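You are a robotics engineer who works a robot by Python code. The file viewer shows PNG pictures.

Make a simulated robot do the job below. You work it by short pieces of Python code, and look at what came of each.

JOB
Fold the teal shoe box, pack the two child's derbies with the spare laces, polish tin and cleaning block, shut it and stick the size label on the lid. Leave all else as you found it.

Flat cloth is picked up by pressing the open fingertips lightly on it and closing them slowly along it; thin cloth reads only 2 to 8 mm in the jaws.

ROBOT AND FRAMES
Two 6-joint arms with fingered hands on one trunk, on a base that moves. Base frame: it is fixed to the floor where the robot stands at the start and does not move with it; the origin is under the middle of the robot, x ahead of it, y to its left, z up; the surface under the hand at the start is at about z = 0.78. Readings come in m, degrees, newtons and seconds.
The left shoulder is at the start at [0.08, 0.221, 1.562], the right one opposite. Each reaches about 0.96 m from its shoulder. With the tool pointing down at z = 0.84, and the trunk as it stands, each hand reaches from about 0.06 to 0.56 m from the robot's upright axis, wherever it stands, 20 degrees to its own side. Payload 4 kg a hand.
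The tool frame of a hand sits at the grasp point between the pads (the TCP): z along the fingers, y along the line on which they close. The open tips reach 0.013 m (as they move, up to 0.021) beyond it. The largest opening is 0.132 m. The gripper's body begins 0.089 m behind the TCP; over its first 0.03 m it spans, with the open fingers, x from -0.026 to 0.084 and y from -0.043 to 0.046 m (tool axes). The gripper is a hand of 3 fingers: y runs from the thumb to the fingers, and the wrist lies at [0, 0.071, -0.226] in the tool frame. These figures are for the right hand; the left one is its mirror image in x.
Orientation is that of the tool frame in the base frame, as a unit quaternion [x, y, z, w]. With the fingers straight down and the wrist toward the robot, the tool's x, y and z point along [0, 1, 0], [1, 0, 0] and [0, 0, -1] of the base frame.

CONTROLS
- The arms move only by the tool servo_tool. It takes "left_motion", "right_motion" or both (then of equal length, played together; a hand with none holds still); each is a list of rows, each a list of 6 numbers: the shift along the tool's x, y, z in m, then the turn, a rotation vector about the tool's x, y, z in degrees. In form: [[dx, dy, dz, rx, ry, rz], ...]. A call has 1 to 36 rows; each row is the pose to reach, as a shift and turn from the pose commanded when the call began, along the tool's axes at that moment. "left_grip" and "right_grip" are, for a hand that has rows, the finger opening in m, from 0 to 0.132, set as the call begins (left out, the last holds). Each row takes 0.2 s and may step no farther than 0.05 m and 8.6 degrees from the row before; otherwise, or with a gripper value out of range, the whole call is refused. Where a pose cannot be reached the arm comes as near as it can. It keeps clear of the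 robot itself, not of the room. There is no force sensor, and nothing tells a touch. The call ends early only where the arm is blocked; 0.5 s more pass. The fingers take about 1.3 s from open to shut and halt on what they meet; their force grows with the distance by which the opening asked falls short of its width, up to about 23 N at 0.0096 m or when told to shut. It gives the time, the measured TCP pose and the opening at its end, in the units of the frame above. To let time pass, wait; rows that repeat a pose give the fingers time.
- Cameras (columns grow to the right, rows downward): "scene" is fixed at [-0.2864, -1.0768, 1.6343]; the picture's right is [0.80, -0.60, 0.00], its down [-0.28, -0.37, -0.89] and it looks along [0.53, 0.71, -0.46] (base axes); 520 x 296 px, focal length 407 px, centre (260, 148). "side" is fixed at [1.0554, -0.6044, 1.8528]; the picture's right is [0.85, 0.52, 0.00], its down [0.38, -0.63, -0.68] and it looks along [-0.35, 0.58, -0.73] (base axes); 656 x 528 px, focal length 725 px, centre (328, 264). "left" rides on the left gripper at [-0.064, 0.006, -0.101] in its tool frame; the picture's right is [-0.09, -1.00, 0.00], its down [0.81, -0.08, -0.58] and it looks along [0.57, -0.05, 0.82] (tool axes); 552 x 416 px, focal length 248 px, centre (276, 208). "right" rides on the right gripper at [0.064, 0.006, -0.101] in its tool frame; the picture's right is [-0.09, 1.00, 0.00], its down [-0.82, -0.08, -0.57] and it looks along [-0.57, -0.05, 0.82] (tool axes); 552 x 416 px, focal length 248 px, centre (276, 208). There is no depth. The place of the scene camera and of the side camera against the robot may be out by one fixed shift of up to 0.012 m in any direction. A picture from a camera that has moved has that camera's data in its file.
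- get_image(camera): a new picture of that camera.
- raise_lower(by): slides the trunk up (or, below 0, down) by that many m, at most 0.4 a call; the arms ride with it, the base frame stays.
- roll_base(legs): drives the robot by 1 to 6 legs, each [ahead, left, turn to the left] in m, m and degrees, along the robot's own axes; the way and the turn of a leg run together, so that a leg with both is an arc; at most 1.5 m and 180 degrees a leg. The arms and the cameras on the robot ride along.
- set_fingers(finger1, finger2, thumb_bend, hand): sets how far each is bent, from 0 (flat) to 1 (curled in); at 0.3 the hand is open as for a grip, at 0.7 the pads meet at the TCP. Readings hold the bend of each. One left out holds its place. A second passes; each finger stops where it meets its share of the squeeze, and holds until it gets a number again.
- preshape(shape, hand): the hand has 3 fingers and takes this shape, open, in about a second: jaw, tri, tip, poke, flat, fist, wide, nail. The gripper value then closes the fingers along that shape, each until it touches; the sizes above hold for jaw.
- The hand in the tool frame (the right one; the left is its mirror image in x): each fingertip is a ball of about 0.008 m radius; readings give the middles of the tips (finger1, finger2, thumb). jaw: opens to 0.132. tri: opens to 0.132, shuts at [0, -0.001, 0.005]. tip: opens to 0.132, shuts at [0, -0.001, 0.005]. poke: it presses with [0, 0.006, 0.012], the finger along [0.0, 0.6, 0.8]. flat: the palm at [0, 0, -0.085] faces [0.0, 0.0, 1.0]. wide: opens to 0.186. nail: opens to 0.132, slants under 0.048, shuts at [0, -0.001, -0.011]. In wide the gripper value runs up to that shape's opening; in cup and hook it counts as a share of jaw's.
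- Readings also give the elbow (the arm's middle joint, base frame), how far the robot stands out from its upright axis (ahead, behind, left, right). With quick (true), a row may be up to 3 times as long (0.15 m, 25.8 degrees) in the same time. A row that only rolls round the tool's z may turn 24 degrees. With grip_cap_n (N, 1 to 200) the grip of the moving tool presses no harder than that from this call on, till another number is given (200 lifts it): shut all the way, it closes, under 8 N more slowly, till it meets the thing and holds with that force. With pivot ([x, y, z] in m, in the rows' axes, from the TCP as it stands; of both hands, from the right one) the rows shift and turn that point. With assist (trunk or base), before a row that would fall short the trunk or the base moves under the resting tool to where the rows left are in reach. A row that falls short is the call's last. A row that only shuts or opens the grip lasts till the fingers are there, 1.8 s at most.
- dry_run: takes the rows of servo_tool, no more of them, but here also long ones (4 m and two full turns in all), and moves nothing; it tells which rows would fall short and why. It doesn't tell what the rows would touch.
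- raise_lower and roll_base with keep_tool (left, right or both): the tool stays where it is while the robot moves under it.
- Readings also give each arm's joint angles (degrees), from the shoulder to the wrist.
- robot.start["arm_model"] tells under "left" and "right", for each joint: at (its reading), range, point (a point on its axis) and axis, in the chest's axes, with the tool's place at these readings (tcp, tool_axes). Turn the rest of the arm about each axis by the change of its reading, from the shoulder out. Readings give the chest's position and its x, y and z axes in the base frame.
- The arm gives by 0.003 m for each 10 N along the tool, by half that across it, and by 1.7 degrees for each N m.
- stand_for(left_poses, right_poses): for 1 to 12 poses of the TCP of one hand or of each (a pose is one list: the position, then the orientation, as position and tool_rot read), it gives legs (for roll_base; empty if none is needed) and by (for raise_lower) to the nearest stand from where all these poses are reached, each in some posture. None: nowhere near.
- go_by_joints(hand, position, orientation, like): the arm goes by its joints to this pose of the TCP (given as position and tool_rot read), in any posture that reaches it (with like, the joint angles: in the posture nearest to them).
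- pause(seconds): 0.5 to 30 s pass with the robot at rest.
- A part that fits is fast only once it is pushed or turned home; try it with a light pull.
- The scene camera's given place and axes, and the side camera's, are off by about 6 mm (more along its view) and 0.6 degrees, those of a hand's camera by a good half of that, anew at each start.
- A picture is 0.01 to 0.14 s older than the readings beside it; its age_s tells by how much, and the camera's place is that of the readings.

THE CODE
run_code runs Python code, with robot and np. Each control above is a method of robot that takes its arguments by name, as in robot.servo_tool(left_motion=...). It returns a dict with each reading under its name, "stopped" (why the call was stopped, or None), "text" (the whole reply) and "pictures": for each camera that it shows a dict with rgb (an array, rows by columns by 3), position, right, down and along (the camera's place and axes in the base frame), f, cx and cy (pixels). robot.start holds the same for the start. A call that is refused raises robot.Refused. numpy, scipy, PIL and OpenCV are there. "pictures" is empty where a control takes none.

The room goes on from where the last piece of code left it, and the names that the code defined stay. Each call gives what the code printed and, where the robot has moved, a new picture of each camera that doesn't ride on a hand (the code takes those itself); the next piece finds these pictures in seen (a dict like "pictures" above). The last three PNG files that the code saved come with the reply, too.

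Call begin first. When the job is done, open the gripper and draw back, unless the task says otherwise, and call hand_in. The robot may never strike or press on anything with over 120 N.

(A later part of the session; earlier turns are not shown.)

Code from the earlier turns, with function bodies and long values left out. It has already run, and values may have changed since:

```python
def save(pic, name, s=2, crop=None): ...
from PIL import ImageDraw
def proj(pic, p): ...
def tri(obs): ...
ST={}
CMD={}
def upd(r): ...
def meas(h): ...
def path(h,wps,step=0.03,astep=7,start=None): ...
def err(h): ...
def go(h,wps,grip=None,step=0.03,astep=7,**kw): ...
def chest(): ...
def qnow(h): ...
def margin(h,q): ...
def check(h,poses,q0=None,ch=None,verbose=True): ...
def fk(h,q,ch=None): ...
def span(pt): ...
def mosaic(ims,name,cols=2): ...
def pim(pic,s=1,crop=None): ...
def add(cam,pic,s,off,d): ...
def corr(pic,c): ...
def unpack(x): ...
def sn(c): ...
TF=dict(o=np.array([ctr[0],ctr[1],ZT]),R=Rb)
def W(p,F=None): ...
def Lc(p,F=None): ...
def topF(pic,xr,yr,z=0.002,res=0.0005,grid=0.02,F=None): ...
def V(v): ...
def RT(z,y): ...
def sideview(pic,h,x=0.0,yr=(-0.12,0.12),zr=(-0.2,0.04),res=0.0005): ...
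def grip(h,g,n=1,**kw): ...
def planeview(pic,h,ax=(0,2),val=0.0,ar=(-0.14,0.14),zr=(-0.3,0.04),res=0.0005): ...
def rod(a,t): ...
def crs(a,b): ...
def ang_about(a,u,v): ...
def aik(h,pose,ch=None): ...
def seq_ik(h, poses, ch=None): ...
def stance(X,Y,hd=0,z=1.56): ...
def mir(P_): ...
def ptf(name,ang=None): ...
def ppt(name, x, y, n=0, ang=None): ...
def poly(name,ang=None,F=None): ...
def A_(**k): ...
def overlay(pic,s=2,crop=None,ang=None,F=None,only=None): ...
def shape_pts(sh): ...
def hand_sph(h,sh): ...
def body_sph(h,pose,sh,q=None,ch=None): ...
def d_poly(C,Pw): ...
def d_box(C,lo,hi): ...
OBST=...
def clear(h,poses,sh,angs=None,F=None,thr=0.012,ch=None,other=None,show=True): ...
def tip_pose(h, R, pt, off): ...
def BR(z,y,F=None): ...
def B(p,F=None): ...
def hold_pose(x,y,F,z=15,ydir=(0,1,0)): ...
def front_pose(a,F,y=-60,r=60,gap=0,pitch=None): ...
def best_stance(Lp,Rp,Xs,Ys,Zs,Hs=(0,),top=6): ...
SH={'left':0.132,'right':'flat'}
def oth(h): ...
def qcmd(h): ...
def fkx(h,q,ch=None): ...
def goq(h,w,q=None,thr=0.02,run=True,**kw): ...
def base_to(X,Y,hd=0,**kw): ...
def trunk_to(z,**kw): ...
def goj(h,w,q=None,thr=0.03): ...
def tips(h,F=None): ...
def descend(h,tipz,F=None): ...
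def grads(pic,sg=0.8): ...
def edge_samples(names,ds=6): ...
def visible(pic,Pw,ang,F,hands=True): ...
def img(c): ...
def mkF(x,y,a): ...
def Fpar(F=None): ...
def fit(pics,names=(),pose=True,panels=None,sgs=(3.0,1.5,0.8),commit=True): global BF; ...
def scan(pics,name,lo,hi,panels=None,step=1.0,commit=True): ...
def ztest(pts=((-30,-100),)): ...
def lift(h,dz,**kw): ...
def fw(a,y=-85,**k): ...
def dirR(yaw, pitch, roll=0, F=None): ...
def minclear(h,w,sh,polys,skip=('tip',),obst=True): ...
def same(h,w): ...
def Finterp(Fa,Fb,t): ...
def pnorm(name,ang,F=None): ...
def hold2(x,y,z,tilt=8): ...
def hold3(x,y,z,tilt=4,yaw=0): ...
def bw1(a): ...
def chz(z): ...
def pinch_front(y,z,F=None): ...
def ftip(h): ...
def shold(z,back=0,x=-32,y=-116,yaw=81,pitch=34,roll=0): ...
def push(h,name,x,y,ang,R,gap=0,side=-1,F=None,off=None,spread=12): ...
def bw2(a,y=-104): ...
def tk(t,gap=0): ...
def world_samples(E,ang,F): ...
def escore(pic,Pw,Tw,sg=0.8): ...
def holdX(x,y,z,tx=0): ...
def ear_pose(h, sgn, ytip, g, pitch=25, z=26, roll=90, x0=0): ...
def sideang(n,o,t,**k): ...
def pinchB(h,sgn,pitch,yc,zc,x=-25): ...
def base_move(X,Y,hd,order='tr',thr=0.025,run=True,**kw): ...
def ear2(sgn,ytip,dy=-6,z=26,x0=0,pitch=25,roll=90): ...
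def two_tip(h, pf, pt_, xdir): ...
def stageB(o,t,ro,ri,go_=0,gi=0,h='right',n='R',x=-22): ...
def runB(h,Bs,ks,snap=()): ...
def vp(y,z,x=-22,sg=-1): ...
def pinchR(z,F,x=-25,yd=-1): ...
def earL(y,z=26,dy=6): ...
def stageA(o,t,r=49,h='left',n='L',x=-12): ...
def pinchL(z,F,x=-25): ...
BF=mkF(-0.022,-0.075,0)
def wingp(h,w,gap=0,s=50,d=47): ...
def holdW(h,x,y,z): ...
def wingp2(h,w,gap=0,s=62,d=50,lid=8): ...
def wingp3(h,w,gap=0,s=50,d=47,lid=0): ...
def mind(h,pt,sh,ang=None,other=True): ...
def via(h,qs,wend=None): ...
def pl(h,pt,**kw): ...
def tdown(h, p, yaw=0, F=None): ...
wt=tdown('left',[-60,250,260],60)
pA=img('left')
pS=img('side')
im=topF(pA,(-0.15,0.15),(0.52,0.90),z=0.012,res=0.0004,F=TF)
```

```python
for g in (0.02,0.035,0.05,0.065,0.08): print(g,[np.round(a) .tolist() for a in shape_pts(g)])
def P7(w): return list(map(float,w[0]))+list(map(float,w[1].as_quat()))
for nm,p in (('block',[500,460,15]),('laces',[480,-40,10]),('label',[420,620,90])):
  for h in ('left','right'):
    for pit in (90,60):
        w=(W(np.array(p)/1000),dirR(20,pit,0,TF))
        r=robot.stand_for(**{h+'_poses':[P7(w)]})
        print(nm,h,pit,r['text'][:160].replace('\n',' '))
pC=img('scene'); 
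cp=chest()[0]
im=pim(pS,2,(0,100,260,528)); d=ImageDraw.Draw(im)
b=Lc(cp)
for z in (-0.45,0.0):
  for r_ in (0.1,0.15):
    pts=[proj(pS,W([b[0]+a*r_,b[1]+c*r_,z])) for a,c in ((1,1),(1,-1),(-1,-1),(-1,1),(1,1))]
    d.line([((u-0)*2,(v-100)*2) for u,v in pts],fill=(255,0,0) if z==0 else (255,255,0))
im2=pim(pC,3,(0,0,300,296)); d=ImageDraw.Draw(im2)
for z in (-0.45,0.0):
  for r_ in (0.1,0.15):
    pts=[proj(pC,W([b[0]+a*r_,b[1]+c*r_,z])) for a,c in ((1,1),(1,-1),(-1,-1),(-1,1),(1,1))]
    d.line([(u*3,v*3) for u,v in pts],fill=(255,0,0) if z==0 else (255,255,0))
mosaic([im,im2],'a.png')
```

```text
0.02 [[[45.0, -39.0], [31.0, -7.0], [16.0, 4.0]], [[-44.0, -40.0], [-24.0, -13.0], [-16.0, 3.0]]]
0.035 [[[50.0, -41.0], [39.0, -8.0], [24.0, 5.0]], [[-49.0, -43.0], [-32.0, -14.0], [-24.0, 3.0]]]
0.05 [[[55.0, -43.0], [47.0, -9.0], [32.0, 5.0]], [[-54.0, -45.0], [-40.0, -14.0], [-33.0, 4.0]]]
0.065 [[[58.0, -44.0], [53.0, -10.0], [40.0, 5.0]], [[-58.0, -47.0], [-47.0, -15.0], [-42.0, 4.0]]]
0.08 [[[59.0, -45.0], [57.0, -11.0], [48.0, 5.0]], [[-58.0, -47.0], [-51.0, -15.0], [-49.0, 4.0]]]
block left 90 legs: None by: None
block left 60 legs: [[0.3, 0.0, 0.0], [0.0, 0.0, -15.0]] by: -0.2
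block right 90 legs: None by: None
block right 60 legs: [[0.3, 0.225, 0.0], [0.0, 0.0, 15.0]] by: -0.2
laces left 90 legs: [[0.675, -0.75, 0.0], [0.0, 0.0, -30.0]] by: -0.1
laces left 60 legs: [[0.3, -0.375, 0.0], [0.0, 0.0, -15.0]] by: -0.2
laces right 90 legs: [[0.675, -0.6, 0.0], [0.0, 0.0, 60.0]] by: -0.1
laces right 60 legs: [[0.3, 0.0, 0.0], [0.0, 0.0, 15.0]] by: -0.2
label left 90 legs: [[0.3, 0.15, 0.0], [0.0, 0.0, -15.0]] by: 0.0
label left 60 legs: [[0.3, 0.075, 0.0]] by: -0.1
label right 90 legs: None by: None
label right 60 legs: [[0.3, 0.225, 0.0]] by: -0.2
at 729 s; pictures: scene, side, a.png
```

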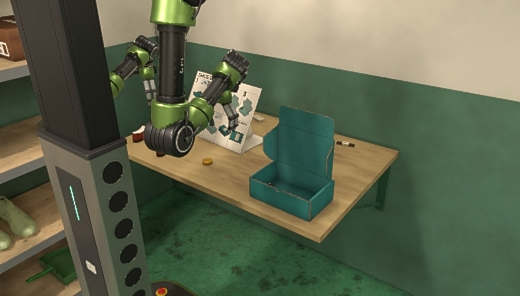

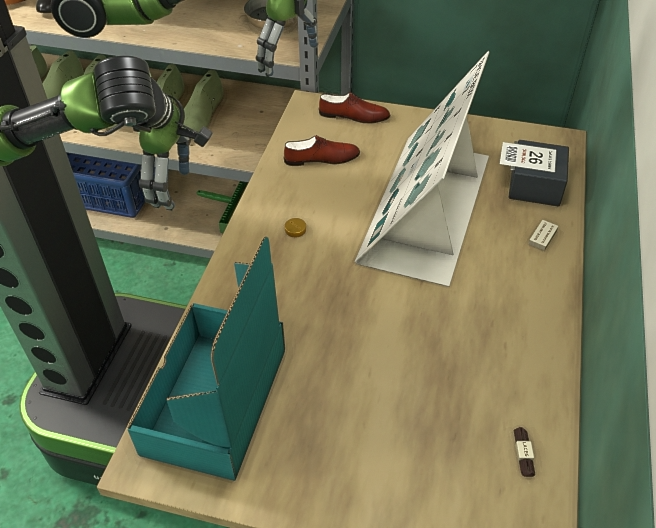

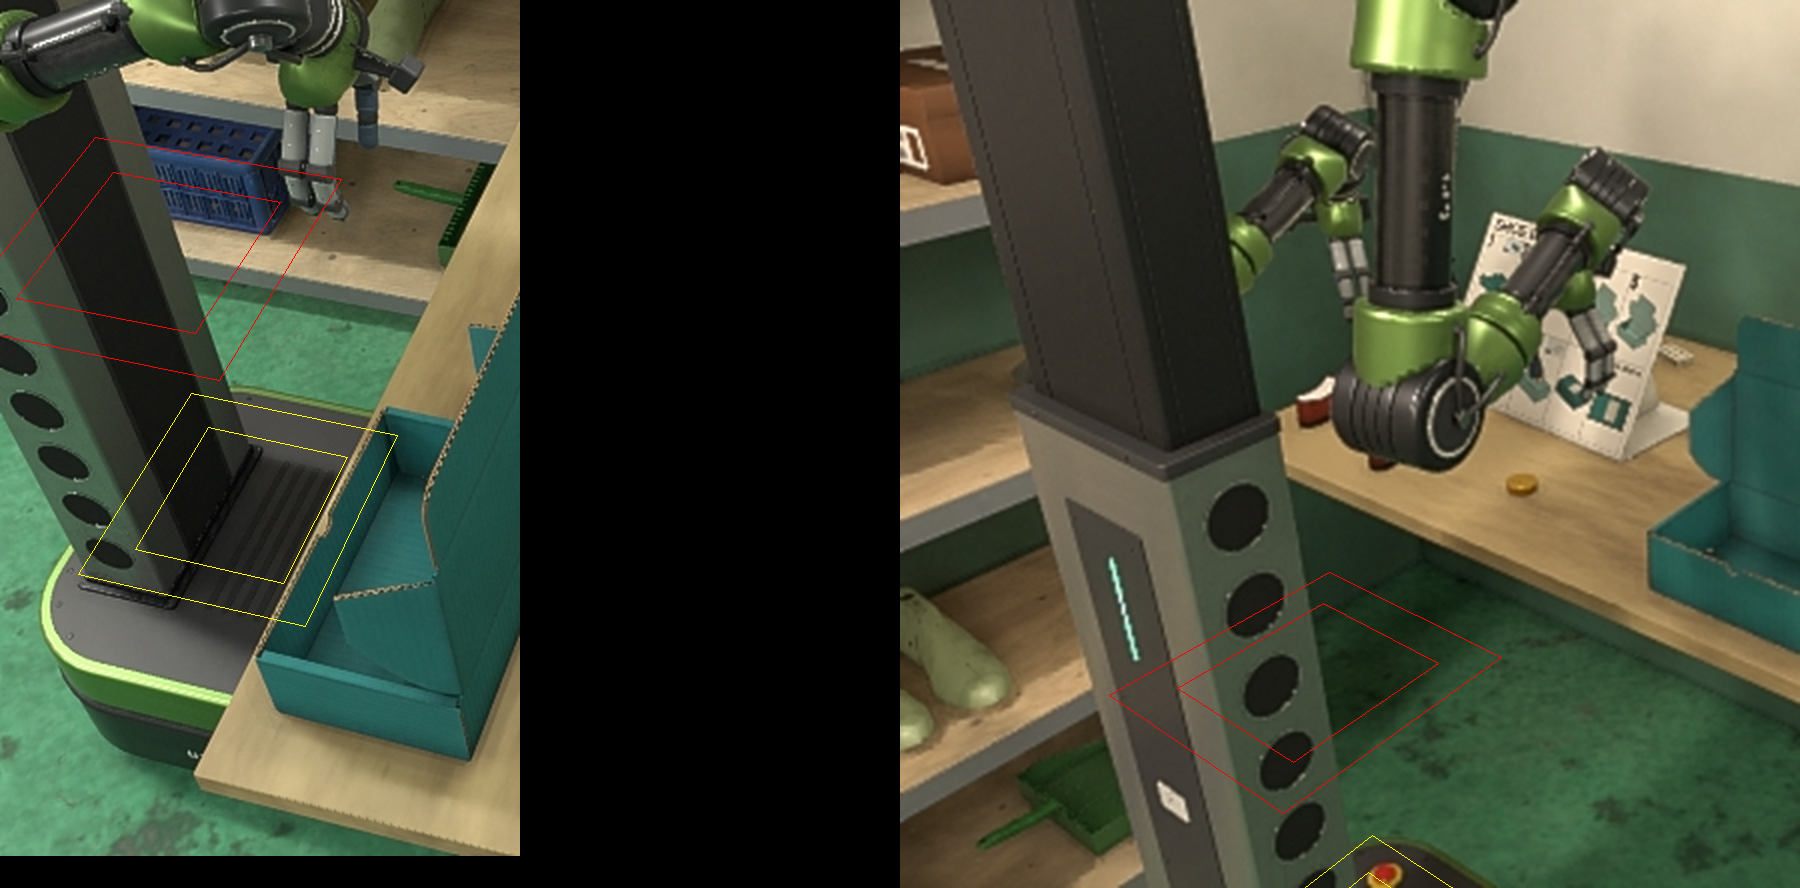

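```python
OBST['table']=([-0.1466,-0.267,-0.032],[0.577,0.84,0])
def T3(obs): 
    r=tri(obs); p=r[0] if isinstance(r,tuple) else r
    return (Lc(p)*1000).round(1), (r[1] if isinstance(r,tuple) else None)
def sS(x,y): return (265+(x-950)/6,80+y/6)
def fromtop(px,py,pic=pA,z=0.012): return proj(pic,W([0.15-py*0.0004,0.90-px*0.0004,z]))
for nm,a,b in (('A tongue',(778,380),(1258,338)),('A heeltop',(845,577),(1070,385)),('A toe',(676,191),(1520,432)),('B tongue',(255,284),(1462,82)),('B heeltop',(283,497),(1281,97)),('B toe',(280,87),(1701,212))):
    u=fromtop(*a); v=sS(*b); print(nm,T3([(pA,u[0],u[1]),(pS,v[0],v[1])]))
Lp=[tdown('left',[-15,597,z],-69.5) for z in (25,200)]
o=best_stance(Lp,None,(-0.56,-0.5,-0.44,-0.38),(0.2,0.25,0.3,0.35,0.4),(1.5,1.55,1.585),top=5)
Lp=[tdown('left',[-7,-110,z],-1) for z in (25,170)]
o=best_stance(Lp,None,(-0.56,-0.5,-0.44,-0.38),(-0.6,-0.5,-0.4,-0.3,-0.2,-0.1,0),(1.5,1.55,1.585),top=14)
```

```text
A tongue (array([-21.9, 592.2,  61.2]), [array([-1.1, -1. ]), array([ 0.7, -0.3])])
A heeltop (array([-87.8, 566.7,  45.8]), [array([-1.4, -1.4]), array([ 0.9, -0.1])])
A toe (array([ 72.5, 628.1,   8.8]), [array([-1.5, -1.2]), array([ 1.1, -0.7])])
B tongue (array([ 12.6, 772.8,  60.5]), [array([-0.5, -0.3]), array([ 0.1, -0.2])])
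B heeltop (array([-59.2, 768.7,  45.7]), [array([-2.2, -1.6]), array([ 0.9, -0.6])])
B toe (array([112.5, 785.4,   9.9]), [array([-2.7, -1.4]), array([ 1.1, -1.3])])
[29.5   29.5   99.    -0.5    0.4    1.585  0.   ]
[28.4   28.4   99.    -0.44   0.4    1.585  0.   ]
[27.   27.   99.   -0.56  0.4   1.55  0.  ]
[25.1   25.1   99.    -0.5    0.35   1.585  0.   ]
[24.9  24.9  99.   -0.5   0.4   1.55  0.  ]
[41.7  41.7  99.   -0.38  0.    1.55  0.  ]
[39.   39.   99.   -0.44  0.    1.5   0.  ]
[38.4  38.4  99.   -0.44 -0.6   1.55  0.  ]
[38.3  38.3  99.   -0.44  0.    1.55  0.  ]
[38.2   38.2   99.    -0.38   0.     1.585  0.   ]
[38.2   38.2   99.    -0.38  -0.6    1.585  0.   ]
[36.3 36.3 99.  -0.5  0.   1.5  0. ]
[35.9  35.9  99.   -0.38 -0.6   1.55  0.  ]
[35.1  35.1  99.   -0.44 -0.6   1.5   0.  ]
[34.7  34.7  99.   -0.38  0.    1.5   0.  ]
[34.4   34.4   99.    -0.38  -0.1    1.585  0.   ]
[33.7  33.7  99.   -0.44 -0.1   1.55  0.  ]
[32.7  32.7  99.   -0.5  -0.6   1.55  0.  ]
[32.4   32.4   99.    -0.44  -0.6    1.585  0.   ]
at 729 s; pictures: none, as the robot has not moved
```

```python
trunk_to(1.585)
base_move(-0.50,0.33,0)
SA=dict(heel=np.array([-89,567.]),toe=np.array([72.5,628.]))
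def sh_pt(S_,s,off=0):
    d=S_['toe']-S_['heel']; d=d/np.linalg.norm(d); n=np.array([-d[1],d[0]]); return S_['heel']+d*s+n*off
def sh_hd(S_): d=S_['toe']-S_['heel']; return np.degrees(np.arctan2(d[1],d[0]))
g=sh_pt(SA,40); wt=tdown('left',[g[0],g[1],170],sh_hd(SA)-90); qt=same('left',wt); print(qt,qnow('left'))
pt=via('left',[qt],wt); print(mind('left',pt,0.12),len(pt)); print(np.array([Lc(p[0])*1000 for p in pt])[::5].round())
```

```text
trunk 1.5848 None
base [-0.4941  0.3266  0.8012] [-0.0351, 0.1123, 17.0]
[ 16.844   -3.8533  95.1009  40.0231 -88.4039  94.0305] [  11.6  -14.8  126.8  -29.3  -83.7 -135.2]
(np.float64(0.07638226777836693), ('shoes', 'f2tip')) 41
[[-100.  653.  292.]
 [ -51.  611.  281.]
 [  -6.  592.  282.]
 [  28.  594.  282.]
 [  45.  611.  271.]
 [  41.  629.  245.]
 [  17.  632.  211.]
 [ -20.  613.  181.]
 [ -52.  581.  170.]]
at 732 s; pictures: scene, side
```

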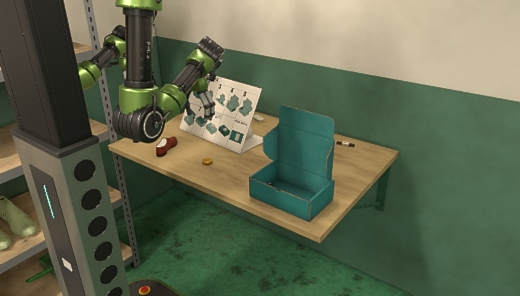

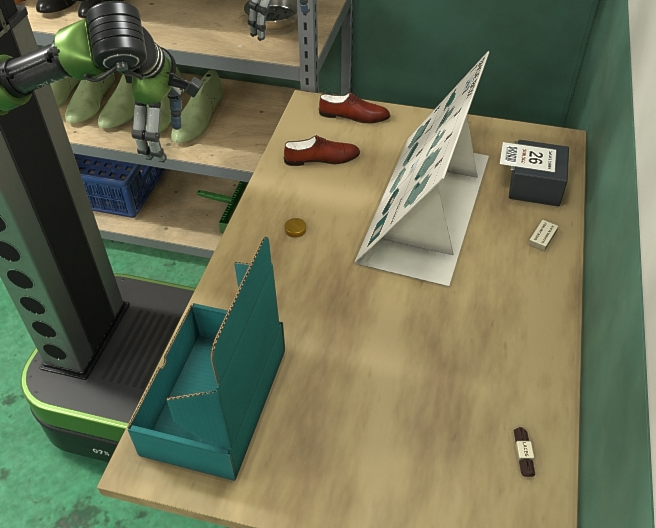

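```python
pl('left',pt[:14],chk=False,quiet=True); pl('left',pt[14:28],chk=False,quiet=True); pl('left',pt[28:],chk=False)
robot.pause(seconds=0.5); pB=img('left'); print(Lc(pB['position']))
FA=mkF(*(SA['heel']/1000),sh_hd(SA))
mosaic([pim(pB,2),topF(pB,(-0.02,0.2),(-0.07,0.07),z=0.012,res=0.00027,grid=0.01,F=FA)],'a.png')
```

```text
left at [0.3143 0.4848 0.9506] err mm [-0.6  0.4 -1.4] deg [ 0.1 -0.2  0.1] w 0.1201 J [ 16.8  -4.8  96.2  39.8 -88.1  94. ]
[0.0064 0.6108 0.2705]
at 742 s; pictures: scene, side
```

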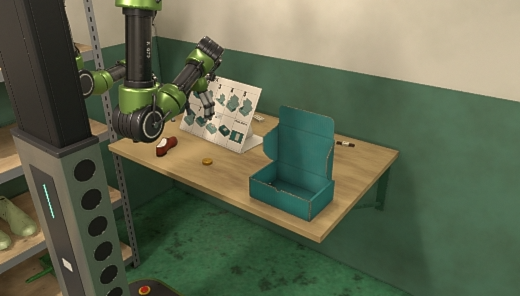

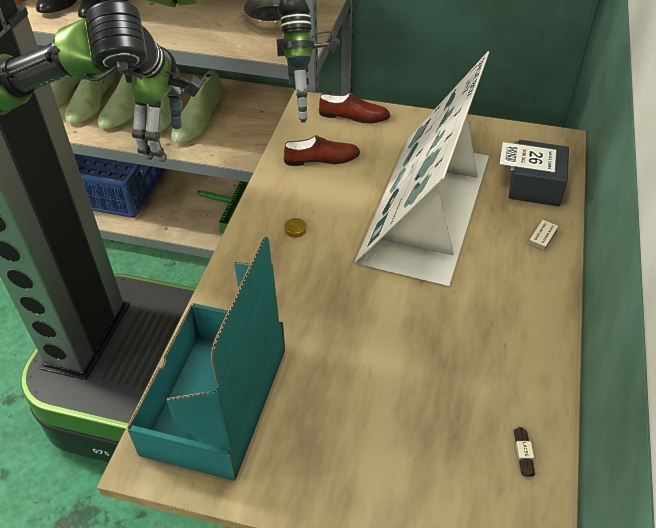

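```python
i2=topF(pB,(-0.02,0.2),(-0.07,0.07),z=0.012,res=0.00027,grid=0.01,F=FA); print(i2.size)
pim(pB,2).save('b.png'); i2.save('c.png')
```

```text
(519, 815)
at 742 s; pictures: b.png, c.png
```

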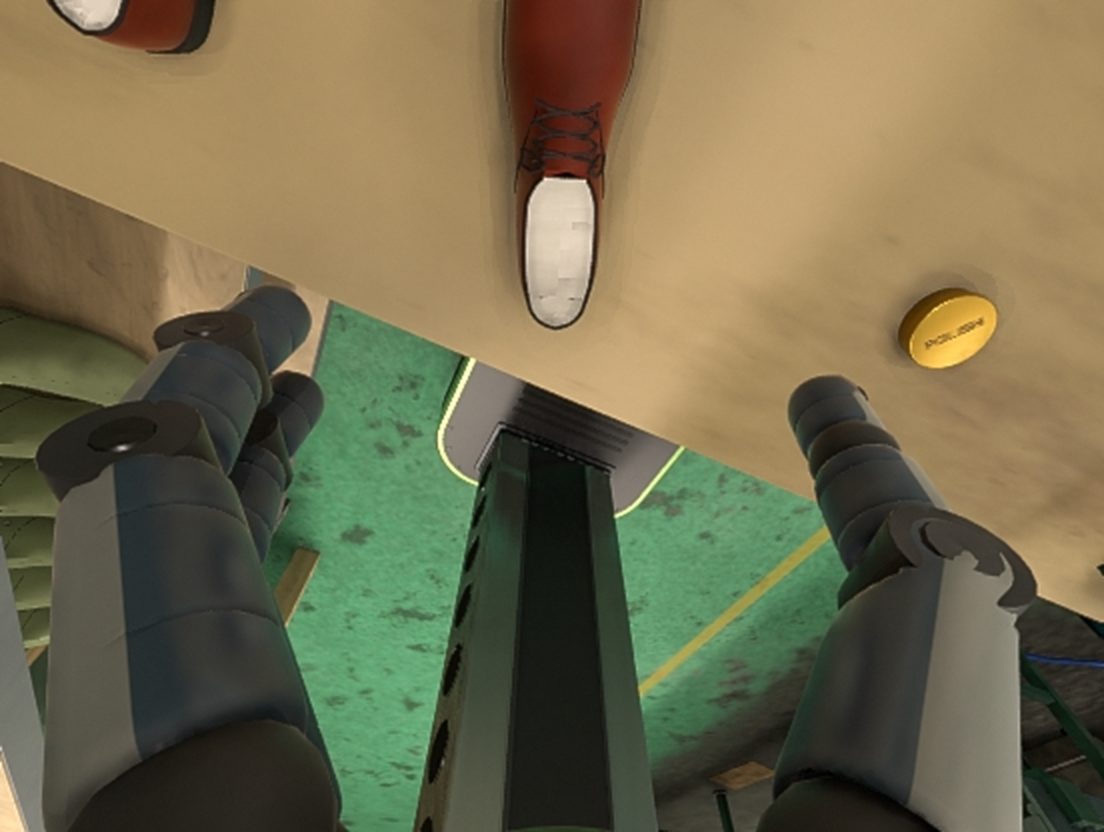

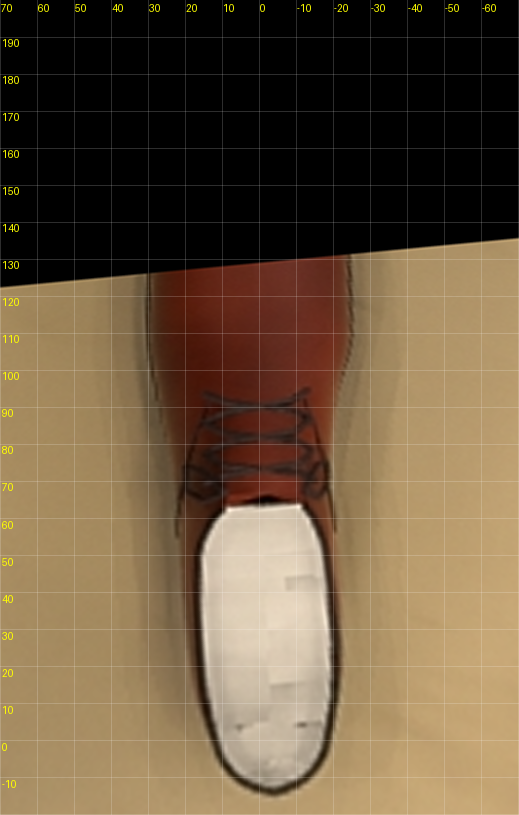

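```python
grip('left',0.075); SH['left']=0.075
g=sh_pt(SA,75,1.5); yw=sh_hd(SA)-90
go('left',[tdown('left',[g[0],g[1],120],yw),tdown('left',[g[0],g[1],29],yw)],step=0.02)
p1=img('left')
grip('left',0.0,grip_cap_n=14)
print(ST['left_width'],tips('left',FA).round(1),err('left'))
p2=img('left'); p3=img('side')
mosaic([pim(p1,1.4),pim(p2,1.4),pim(p3,4,(230,60,420,200))],'a.png')
```

```text
left at [0.341  0.5074 0.8084] err mm [-0.7  0.4 -2.6] deg [ 0.  -0.1 -0. ] w 0.075 J [ 17.2   8.5  55.9  43.7 -68.3  75.3]
0.0371 [[ 86.5  30.8  21.2]
 [ 62.1  28.1  22. ]
 [ 74.1 -23.9  22.8]] (array([-0.001 ,  0.0001, -0.0024]), array([ 0.1085,  0.0371, -0.0292]))
at 749 s; pictures: scene, side, a.png
```

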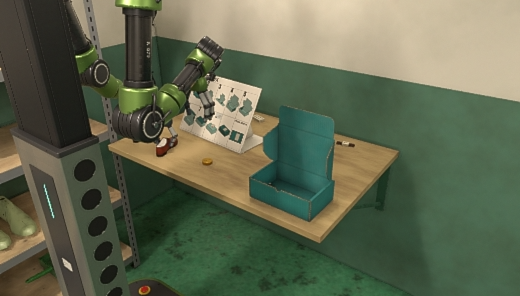

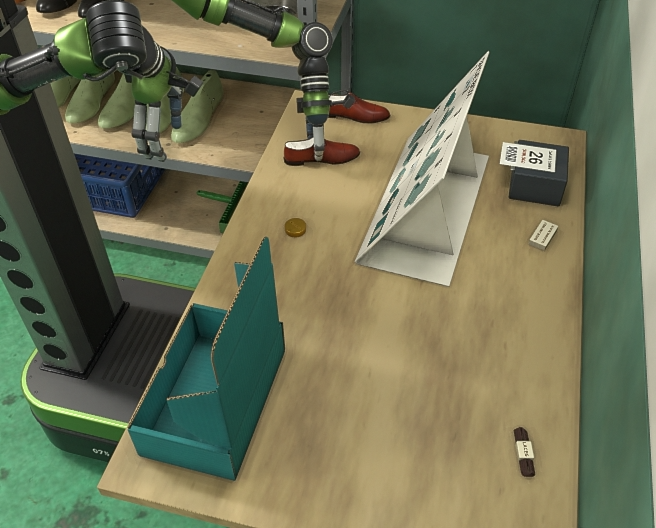

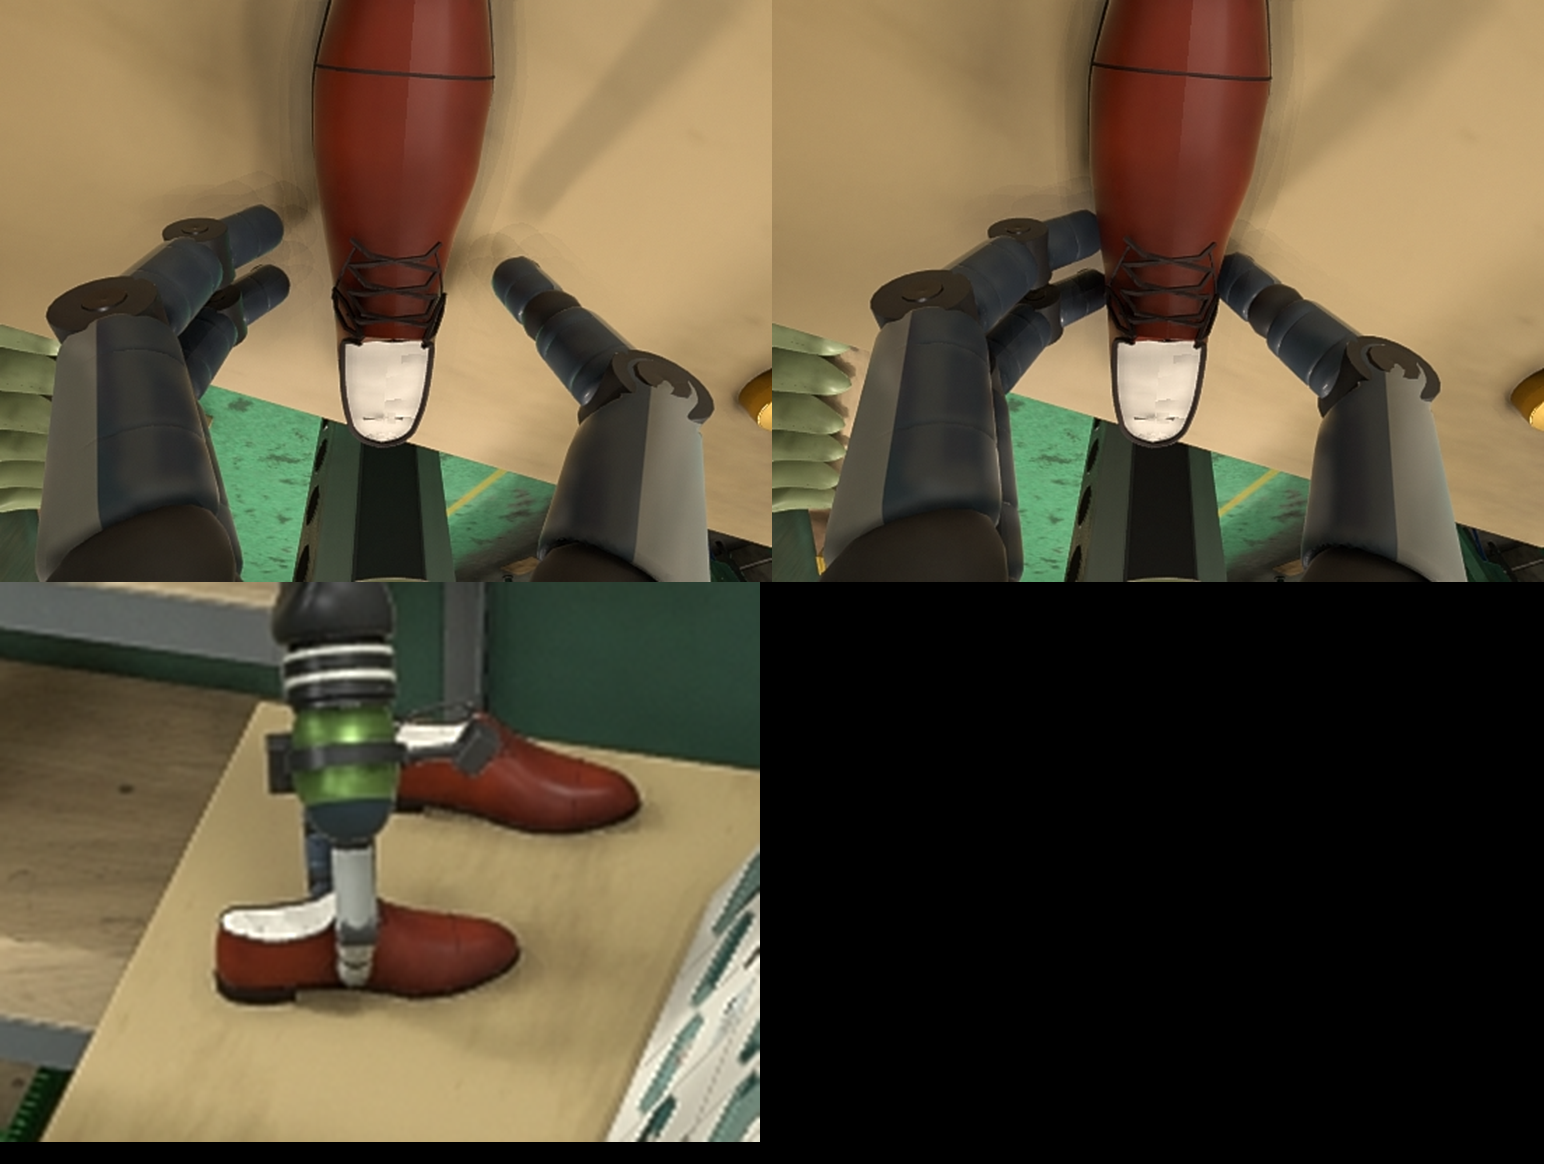

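```python
SH['left']=0.037
gz=Lc(meas('left')[0])[2]*1000; gA=Lc(meas('left')[0],FA)*1000; print(gz,gA)
go('left',[(CMD['left'][0]+[0,0,0.02],None)],step=0.005)
p1=img('left')
go('left',[(CMD['left'][0]+[0,0,0.12],None)],step=0.02)
robot.pause(seconds=1)
p2=img('left'); p3=img('side')
mosaic([pim(p1,1.2),pim(p2,1.2),pim(p3,3,(230,20,420,180))],'a.png',3)
```

```text
26.599999999999962 [74.2944  2.1488 26.6   ]
left at [0.3425 0.5071 0.8304] err mm [ 0.8  0.1 -0.6] deg [ 0.  -0.1 -0. ] w 0.0369 J [ 17.2   6.4  62.5  42.6 -71.5  78.6]
left at [0.3423 0.5064 0.9503] err mm [ 0.6 -0.6 -0.7] deg [ 0.  -0.1 -0. ] w 0.0369 J [ 17.3   0.6  90.4  39.9 -88.3  93.3]
at 753 s; pictures: scene, side, a.png
```

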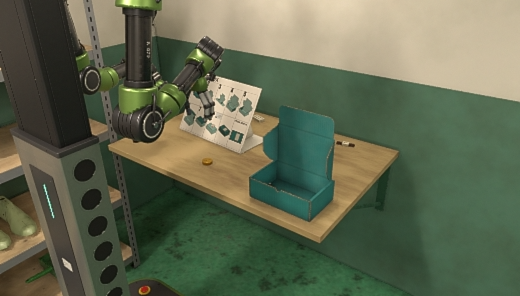

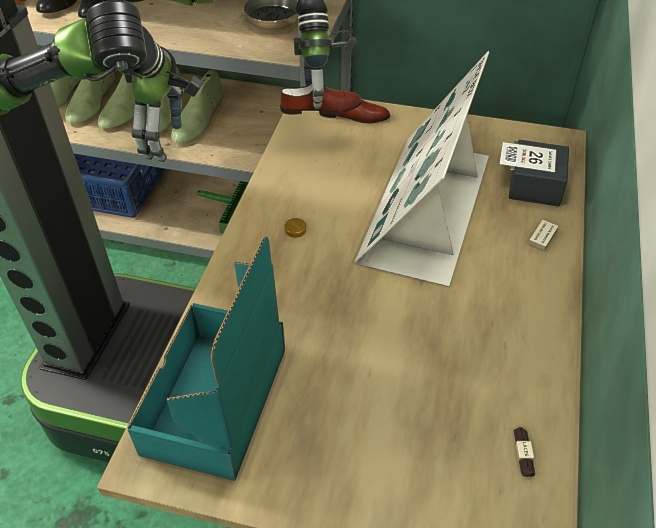

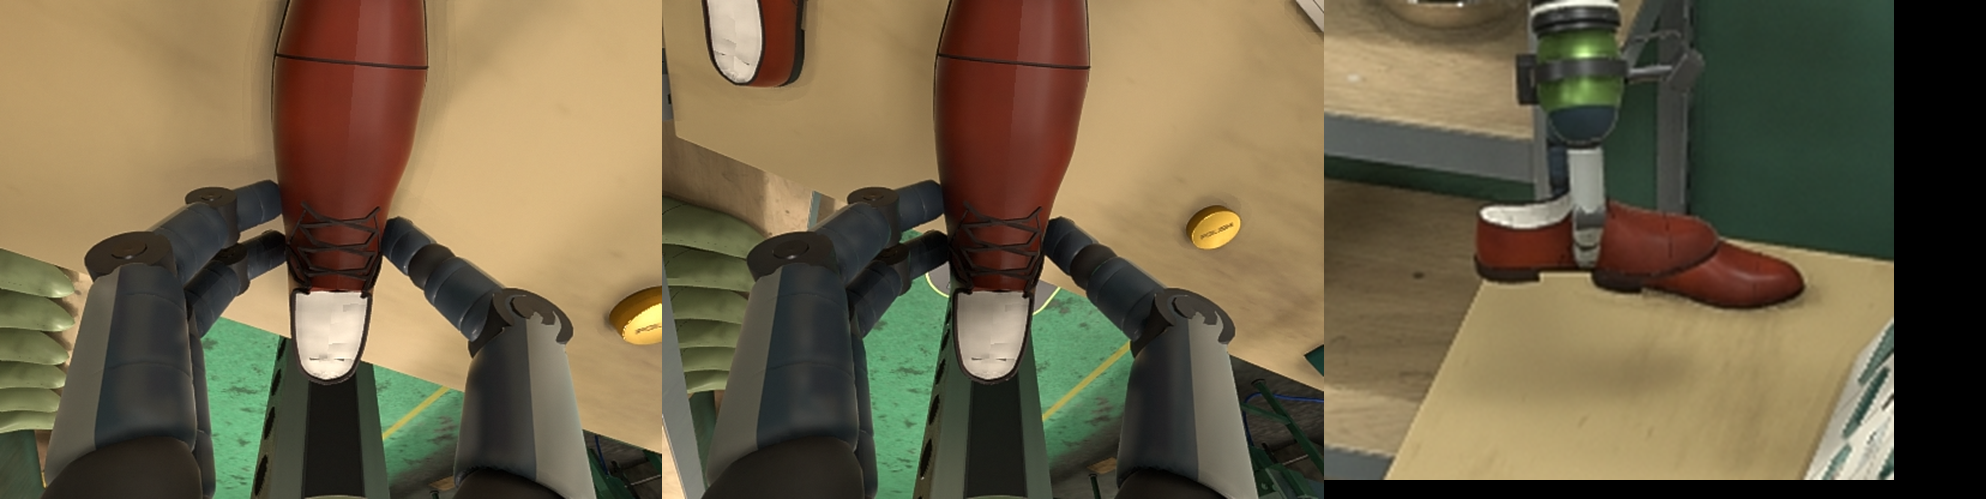

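```python
def bdown(p,yaw=0):
    c,s=np.cos(np.radians(yaw)),np.sin(np.radians(yaw))
    return (B(p),BR([0,0,-1],[-c,-s,0]))
place=[bdown([-70,-33,190]),bdown([-5,-33,135]),bdown([8,-33,70]),bdown([11,-33,28])]
o=best_stance(place,None,(-0.48,-0.44,-0.4),(-0.52,-0.48,-0.44),(1.55,1.585),top=6)
go('left',[tdown('left',[-80,600,190],sh_hd(SA)-90)],step=0.02)
base_move(-0.45,0.15,0)
print(Lc(meas('left')[0]))
wt=tdown('left',[-85,550,190],-1); pt=path('left',[wt],0.02,5); print(seq_ik('left',pt)[0],check('left',pt,verbose=False)[0]); print(check('left',pt,verbose=False)[1][-1])
```

```text
[28.3   28.3   99.    -0.44  -0.52   1.585  0.   ]
[26.5  26.5  99.   -0.48 -0.52  1.55  0.  ]
[26.2   26.2   99.    -0.48  -0.52   1.585  0.   ]
[25.1   25.1   99.    -0.44  -0.48   1.585  0.   ]
[25.    25.    99.    -0.4   -0.52   1.585  0.   ]
[24.1   24.1   99.    -0.48  -0.48   1.585  0.   ]
left at [0.2822 0.4947 0.9713] err mm [ 0.   0.6 -0.7] deg [ 0.  -0.1 -0. ] w 0.0368 J [ 21.4  -8.  102.7  40.1 -93.8  92.6]
base [-0.4485  0.1481  0.8012] [0.0609, -0.0455, 16.7]
[-0.0349  0.4204  0.1891]
23.464033462365563 True
[ 40.667  -14.9677 108.766   28.1396 -64.6558 133.1211]
at 756 s; pictures: scene, side
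```

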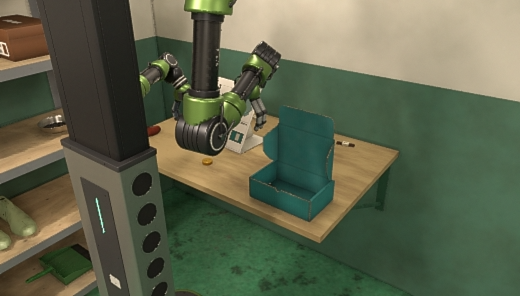

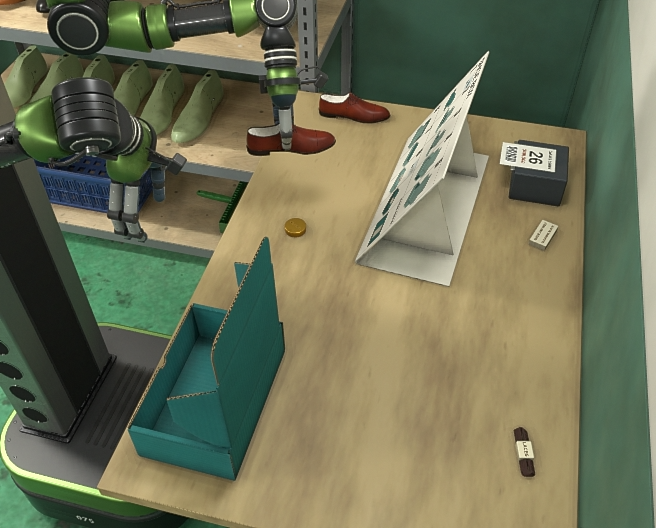

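```python
pl('left',pt)
base_move(-0.448,-0.50,0)
print(Lc(meas('left')[0],BF),Lc(meas('right')[0]),ST['left_width'])
p1=img('left'); p3=img('side')
mosaic([overlay(p1,1.6),overlay(p3,2.5,(30,200,350,500))],'a.png')
```

```text
left at [0.2897 0.4473 0.9717] err mm [-2.4  2.4 -0.3] deg [-0.  -0.3  0.2] w 0.0379 J [ 41.3 -15.6 109.4  28.6 -64.6 132.5]
sweep near {('left', 'wL', 'th'): np.float64(0.022)}
[-0.0789  0.6281  0.1897] [-0.1325  0.0325  0.3142] 0.0379
at 760 s; pictures: scene, side, a.png
```

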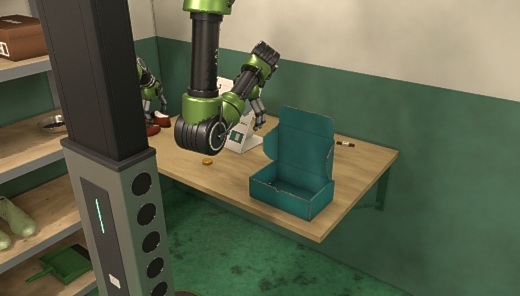

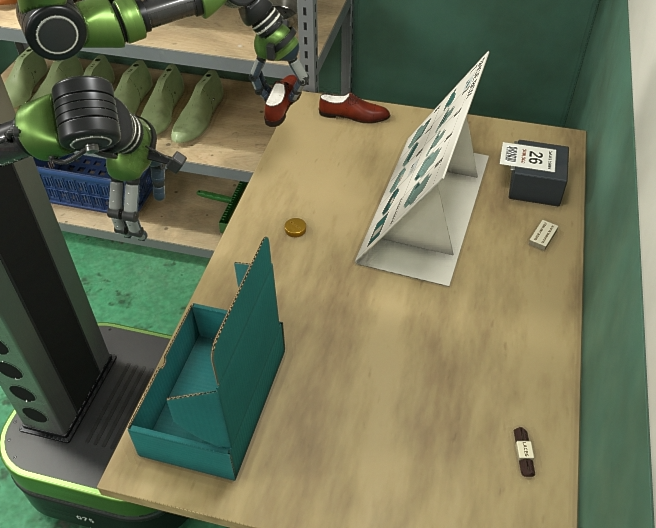

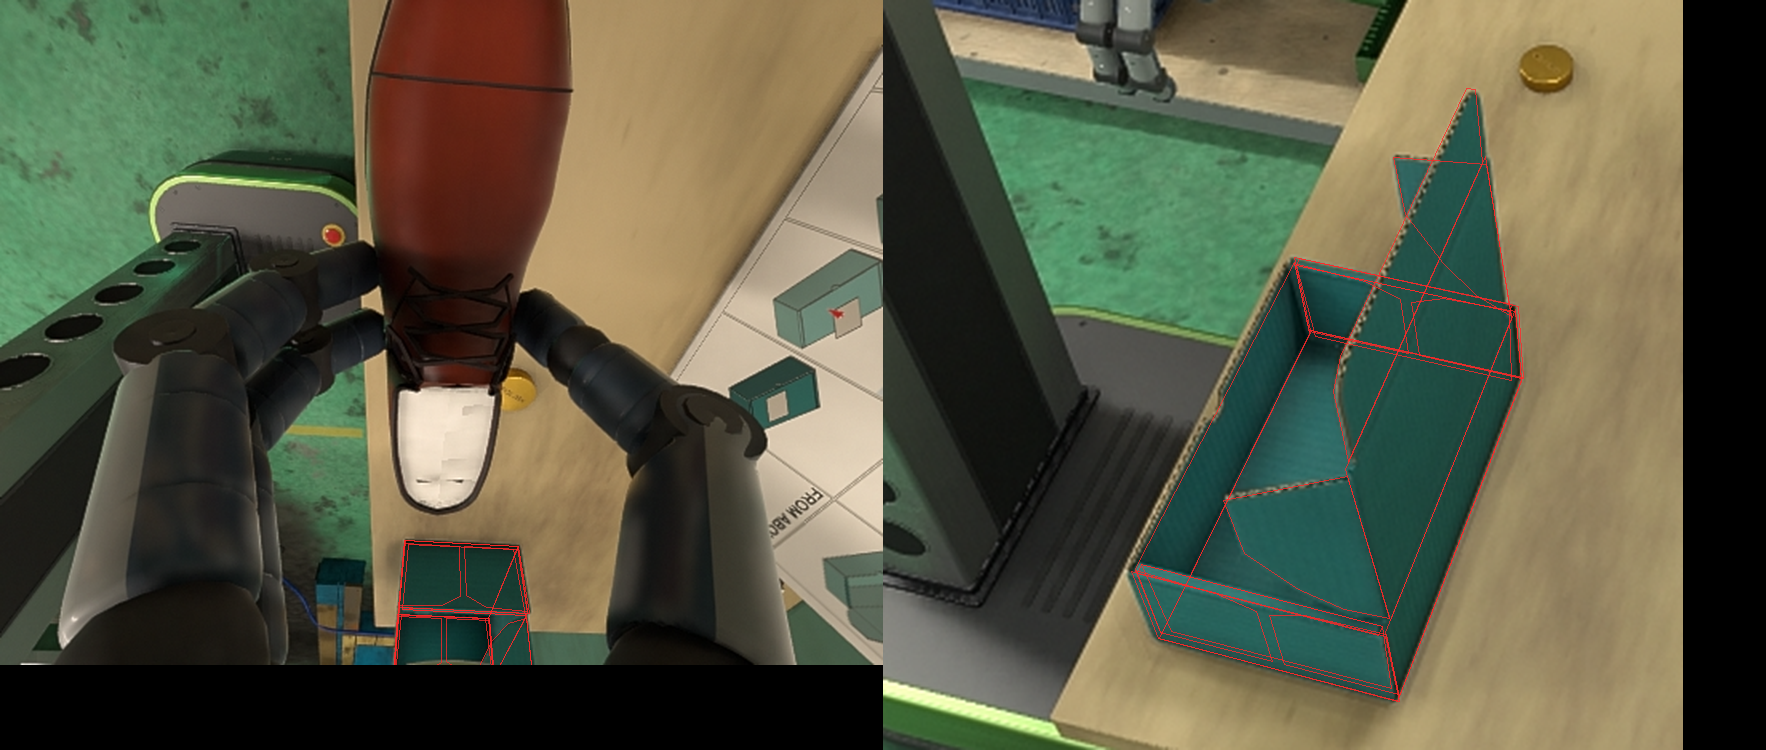

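```python
go('left',[tdown('left',[-102,550,190],-1)],step=0.01)
base_move(-0.448,-0.50,0)
print(Lc(meas('left')[0],BF),Lc(meas('right')[0]),ST['left_width'])
p1=img('left'); p3=img('side')
mosaic([overlay(p1,1.6),overlay(p3,2.5,(30,200,350,500))],'a.png')
```

```text
left at [0.274  0.4412 0.9711] err mm [-1.8  1.3 -0.9] deg [-0.  -0.3  0.2] w 0.0379 J [ 43.7 -17.5 110.9  29.9 -65.4 130.1]
base [-0.4493 -0.4858  0.8015] [0.2462, -0.6566, 16.7]
[-0.0812 -0.0097  0.1883] [-0.1309 -0.6047  0.3152] 0.0381
at 764 s; pictures: scene, side, a.png
```

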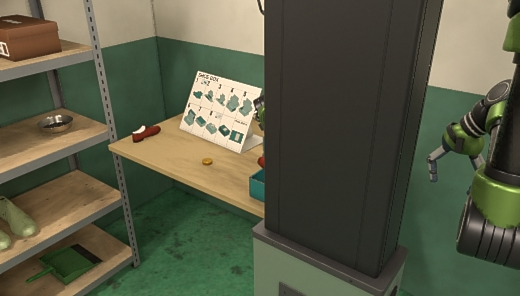

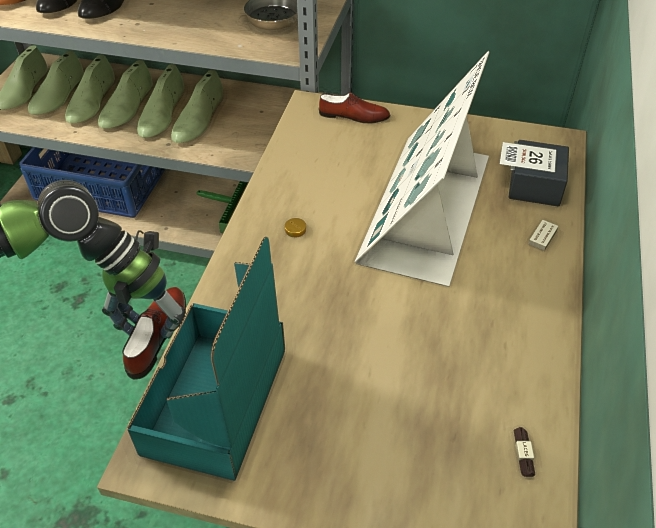

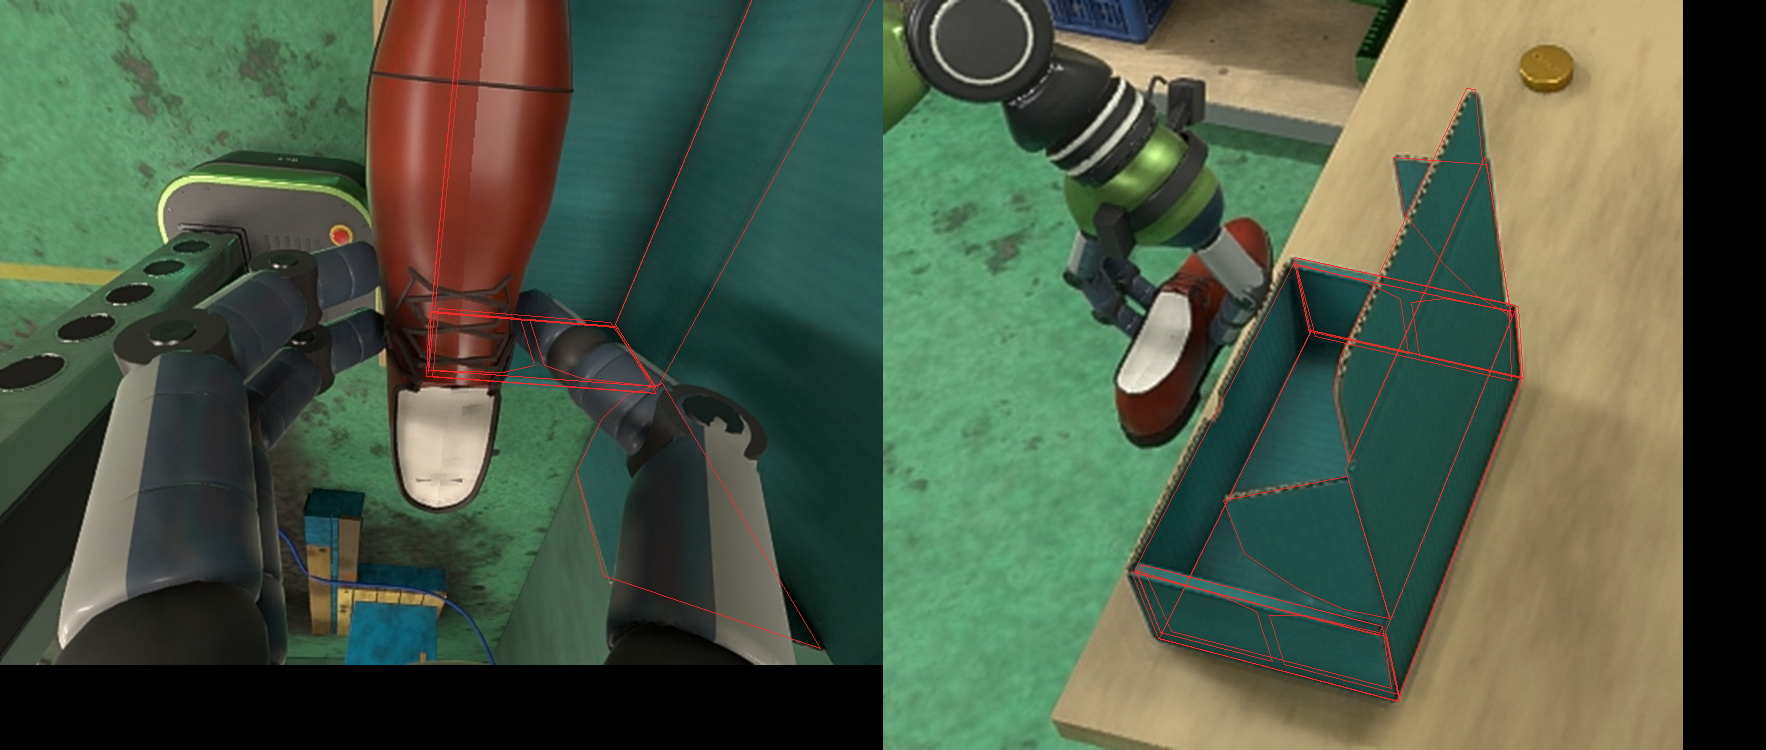

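```python
pt=path('left',[bdown([-5,-25,145]),bdown([3,-28,100]),bdown([9,-32,55])],0.015)
clear('left',pt,0.038,thr=0.015)
pl('left',pt)
p1=img('left'); p3=img('side')
print(Lc(meas('left')[0],BF))
mosaic([overlay(p1,1.6),overlay(p3,2.5,(30,200,350,500))],'a.png')
```

```text
left near: lid-th 9@13, back-th 15@13
left at [ 0.555  -0.1637  0.8371] err mm [-1.5 -0.9  0.1] deg [0.1 0.1 0.1] w 0.0381 J [ 29.5  -3.7  75.5  30.  -39.8 132.2]
[ 0.0073 -0.0325  0.0551]
at 768 s; pictures: scene, side, a.png
```

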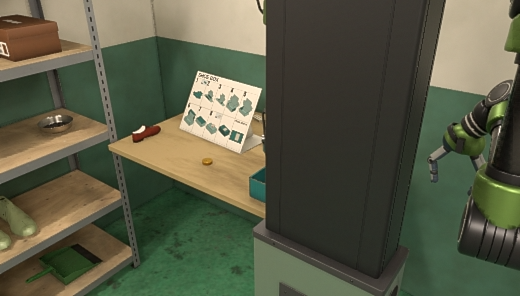

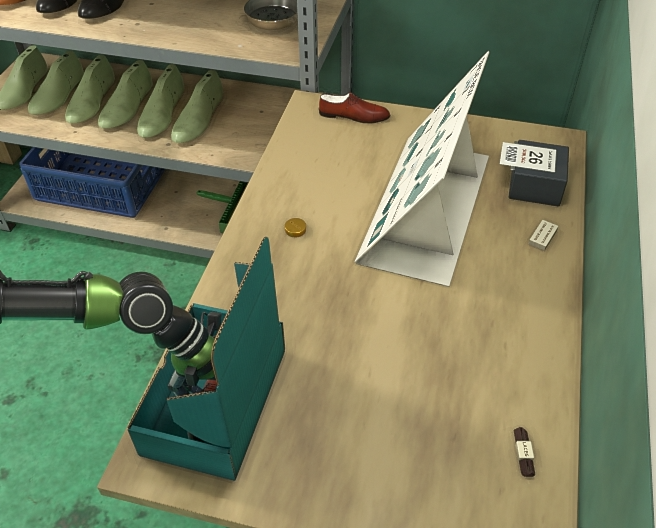

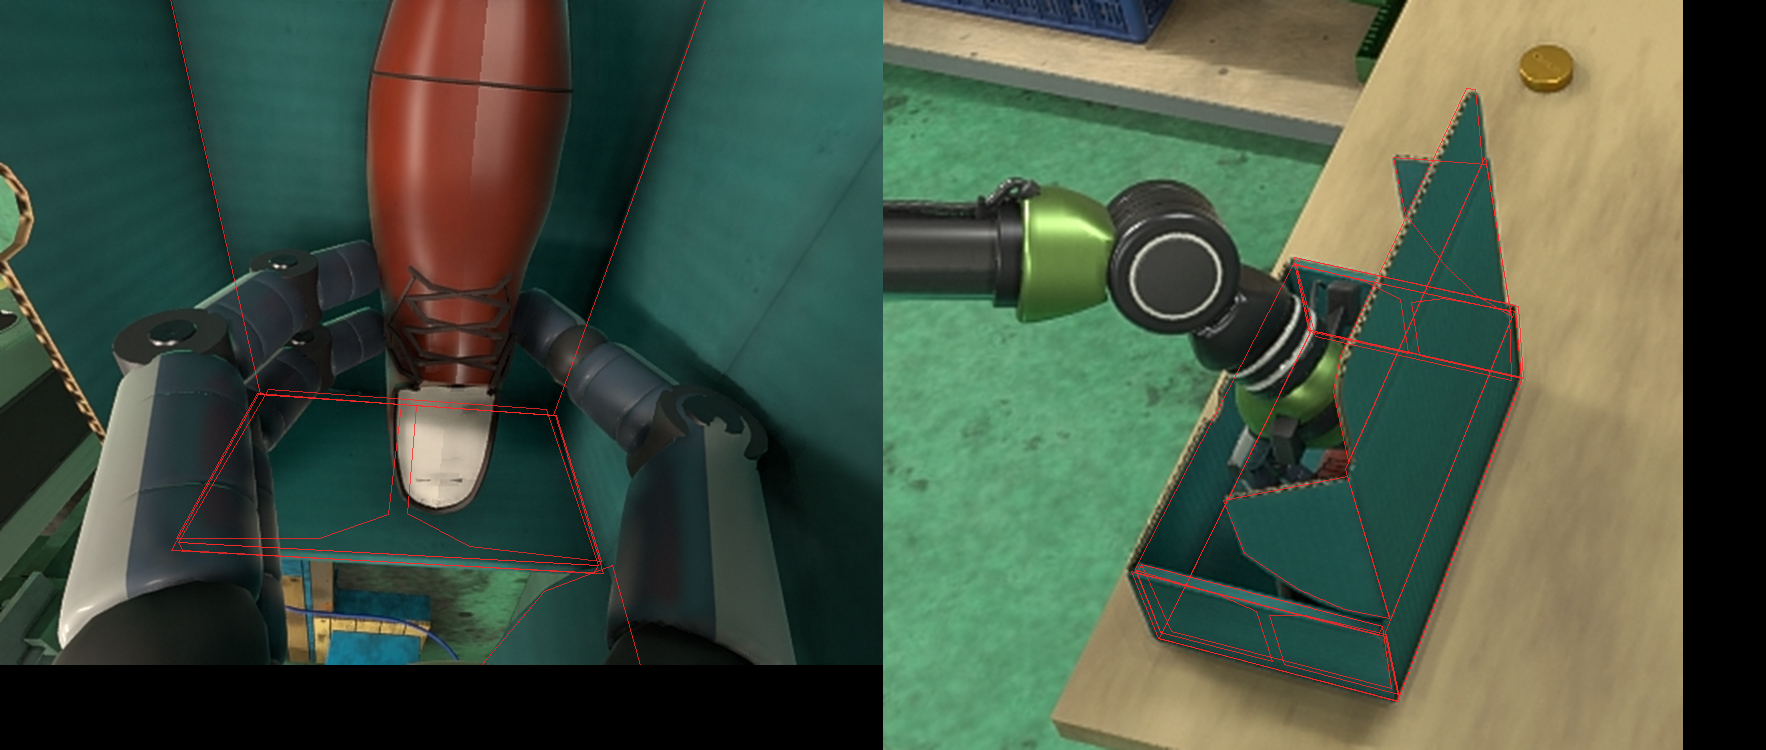

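```python
go('left',[bdown([11,-33,28.5])],step=0.005)
print(Lc(meas('left')[0],BF))
grip('left',0.052,n=2); SH['left']=0.052
print(tips('left').round(1))
p0=img('left')
go('left',[bdown([10,-33,45]),bdown([8,-33,75]),bdown([-5,-33,130]),bdown([-20,-15,170])],step=0.012)
p1=img('left'); p3=img('side')
mosaic([pim(p0,1.2),overlay(p1,1.2),topF(p1,(-0.1,0.1),(-0.14,0.14),z=0.012,res=0.0004,F=BF)],'a.png',3)
```

```text
left at [ 0.5583 -0.1653  0.8122] err mm [-0.4 -2.1  1.7] deg [0.2 0.3 0.1] w 0.0381 J [ 29.2  -1.4  68.3  32.9 -35.4 128.5]
[ 0.01   -0.0349  0.0302]
[[-22.9 -22.4  25.4]
 [-23.8 -46.   25.5]
 [ 45.3 -34.3  26.4]]
left at [ 0.5248 -0.1569  0.9513] err mm [ 0.8 -2.4 -0.7] deg [0.1 0.2 0.1] w 0.052 J [ 34.7 -10.6 102.   25.2 -59.6 138. ]
at 774 s; pictures: scene, side
```

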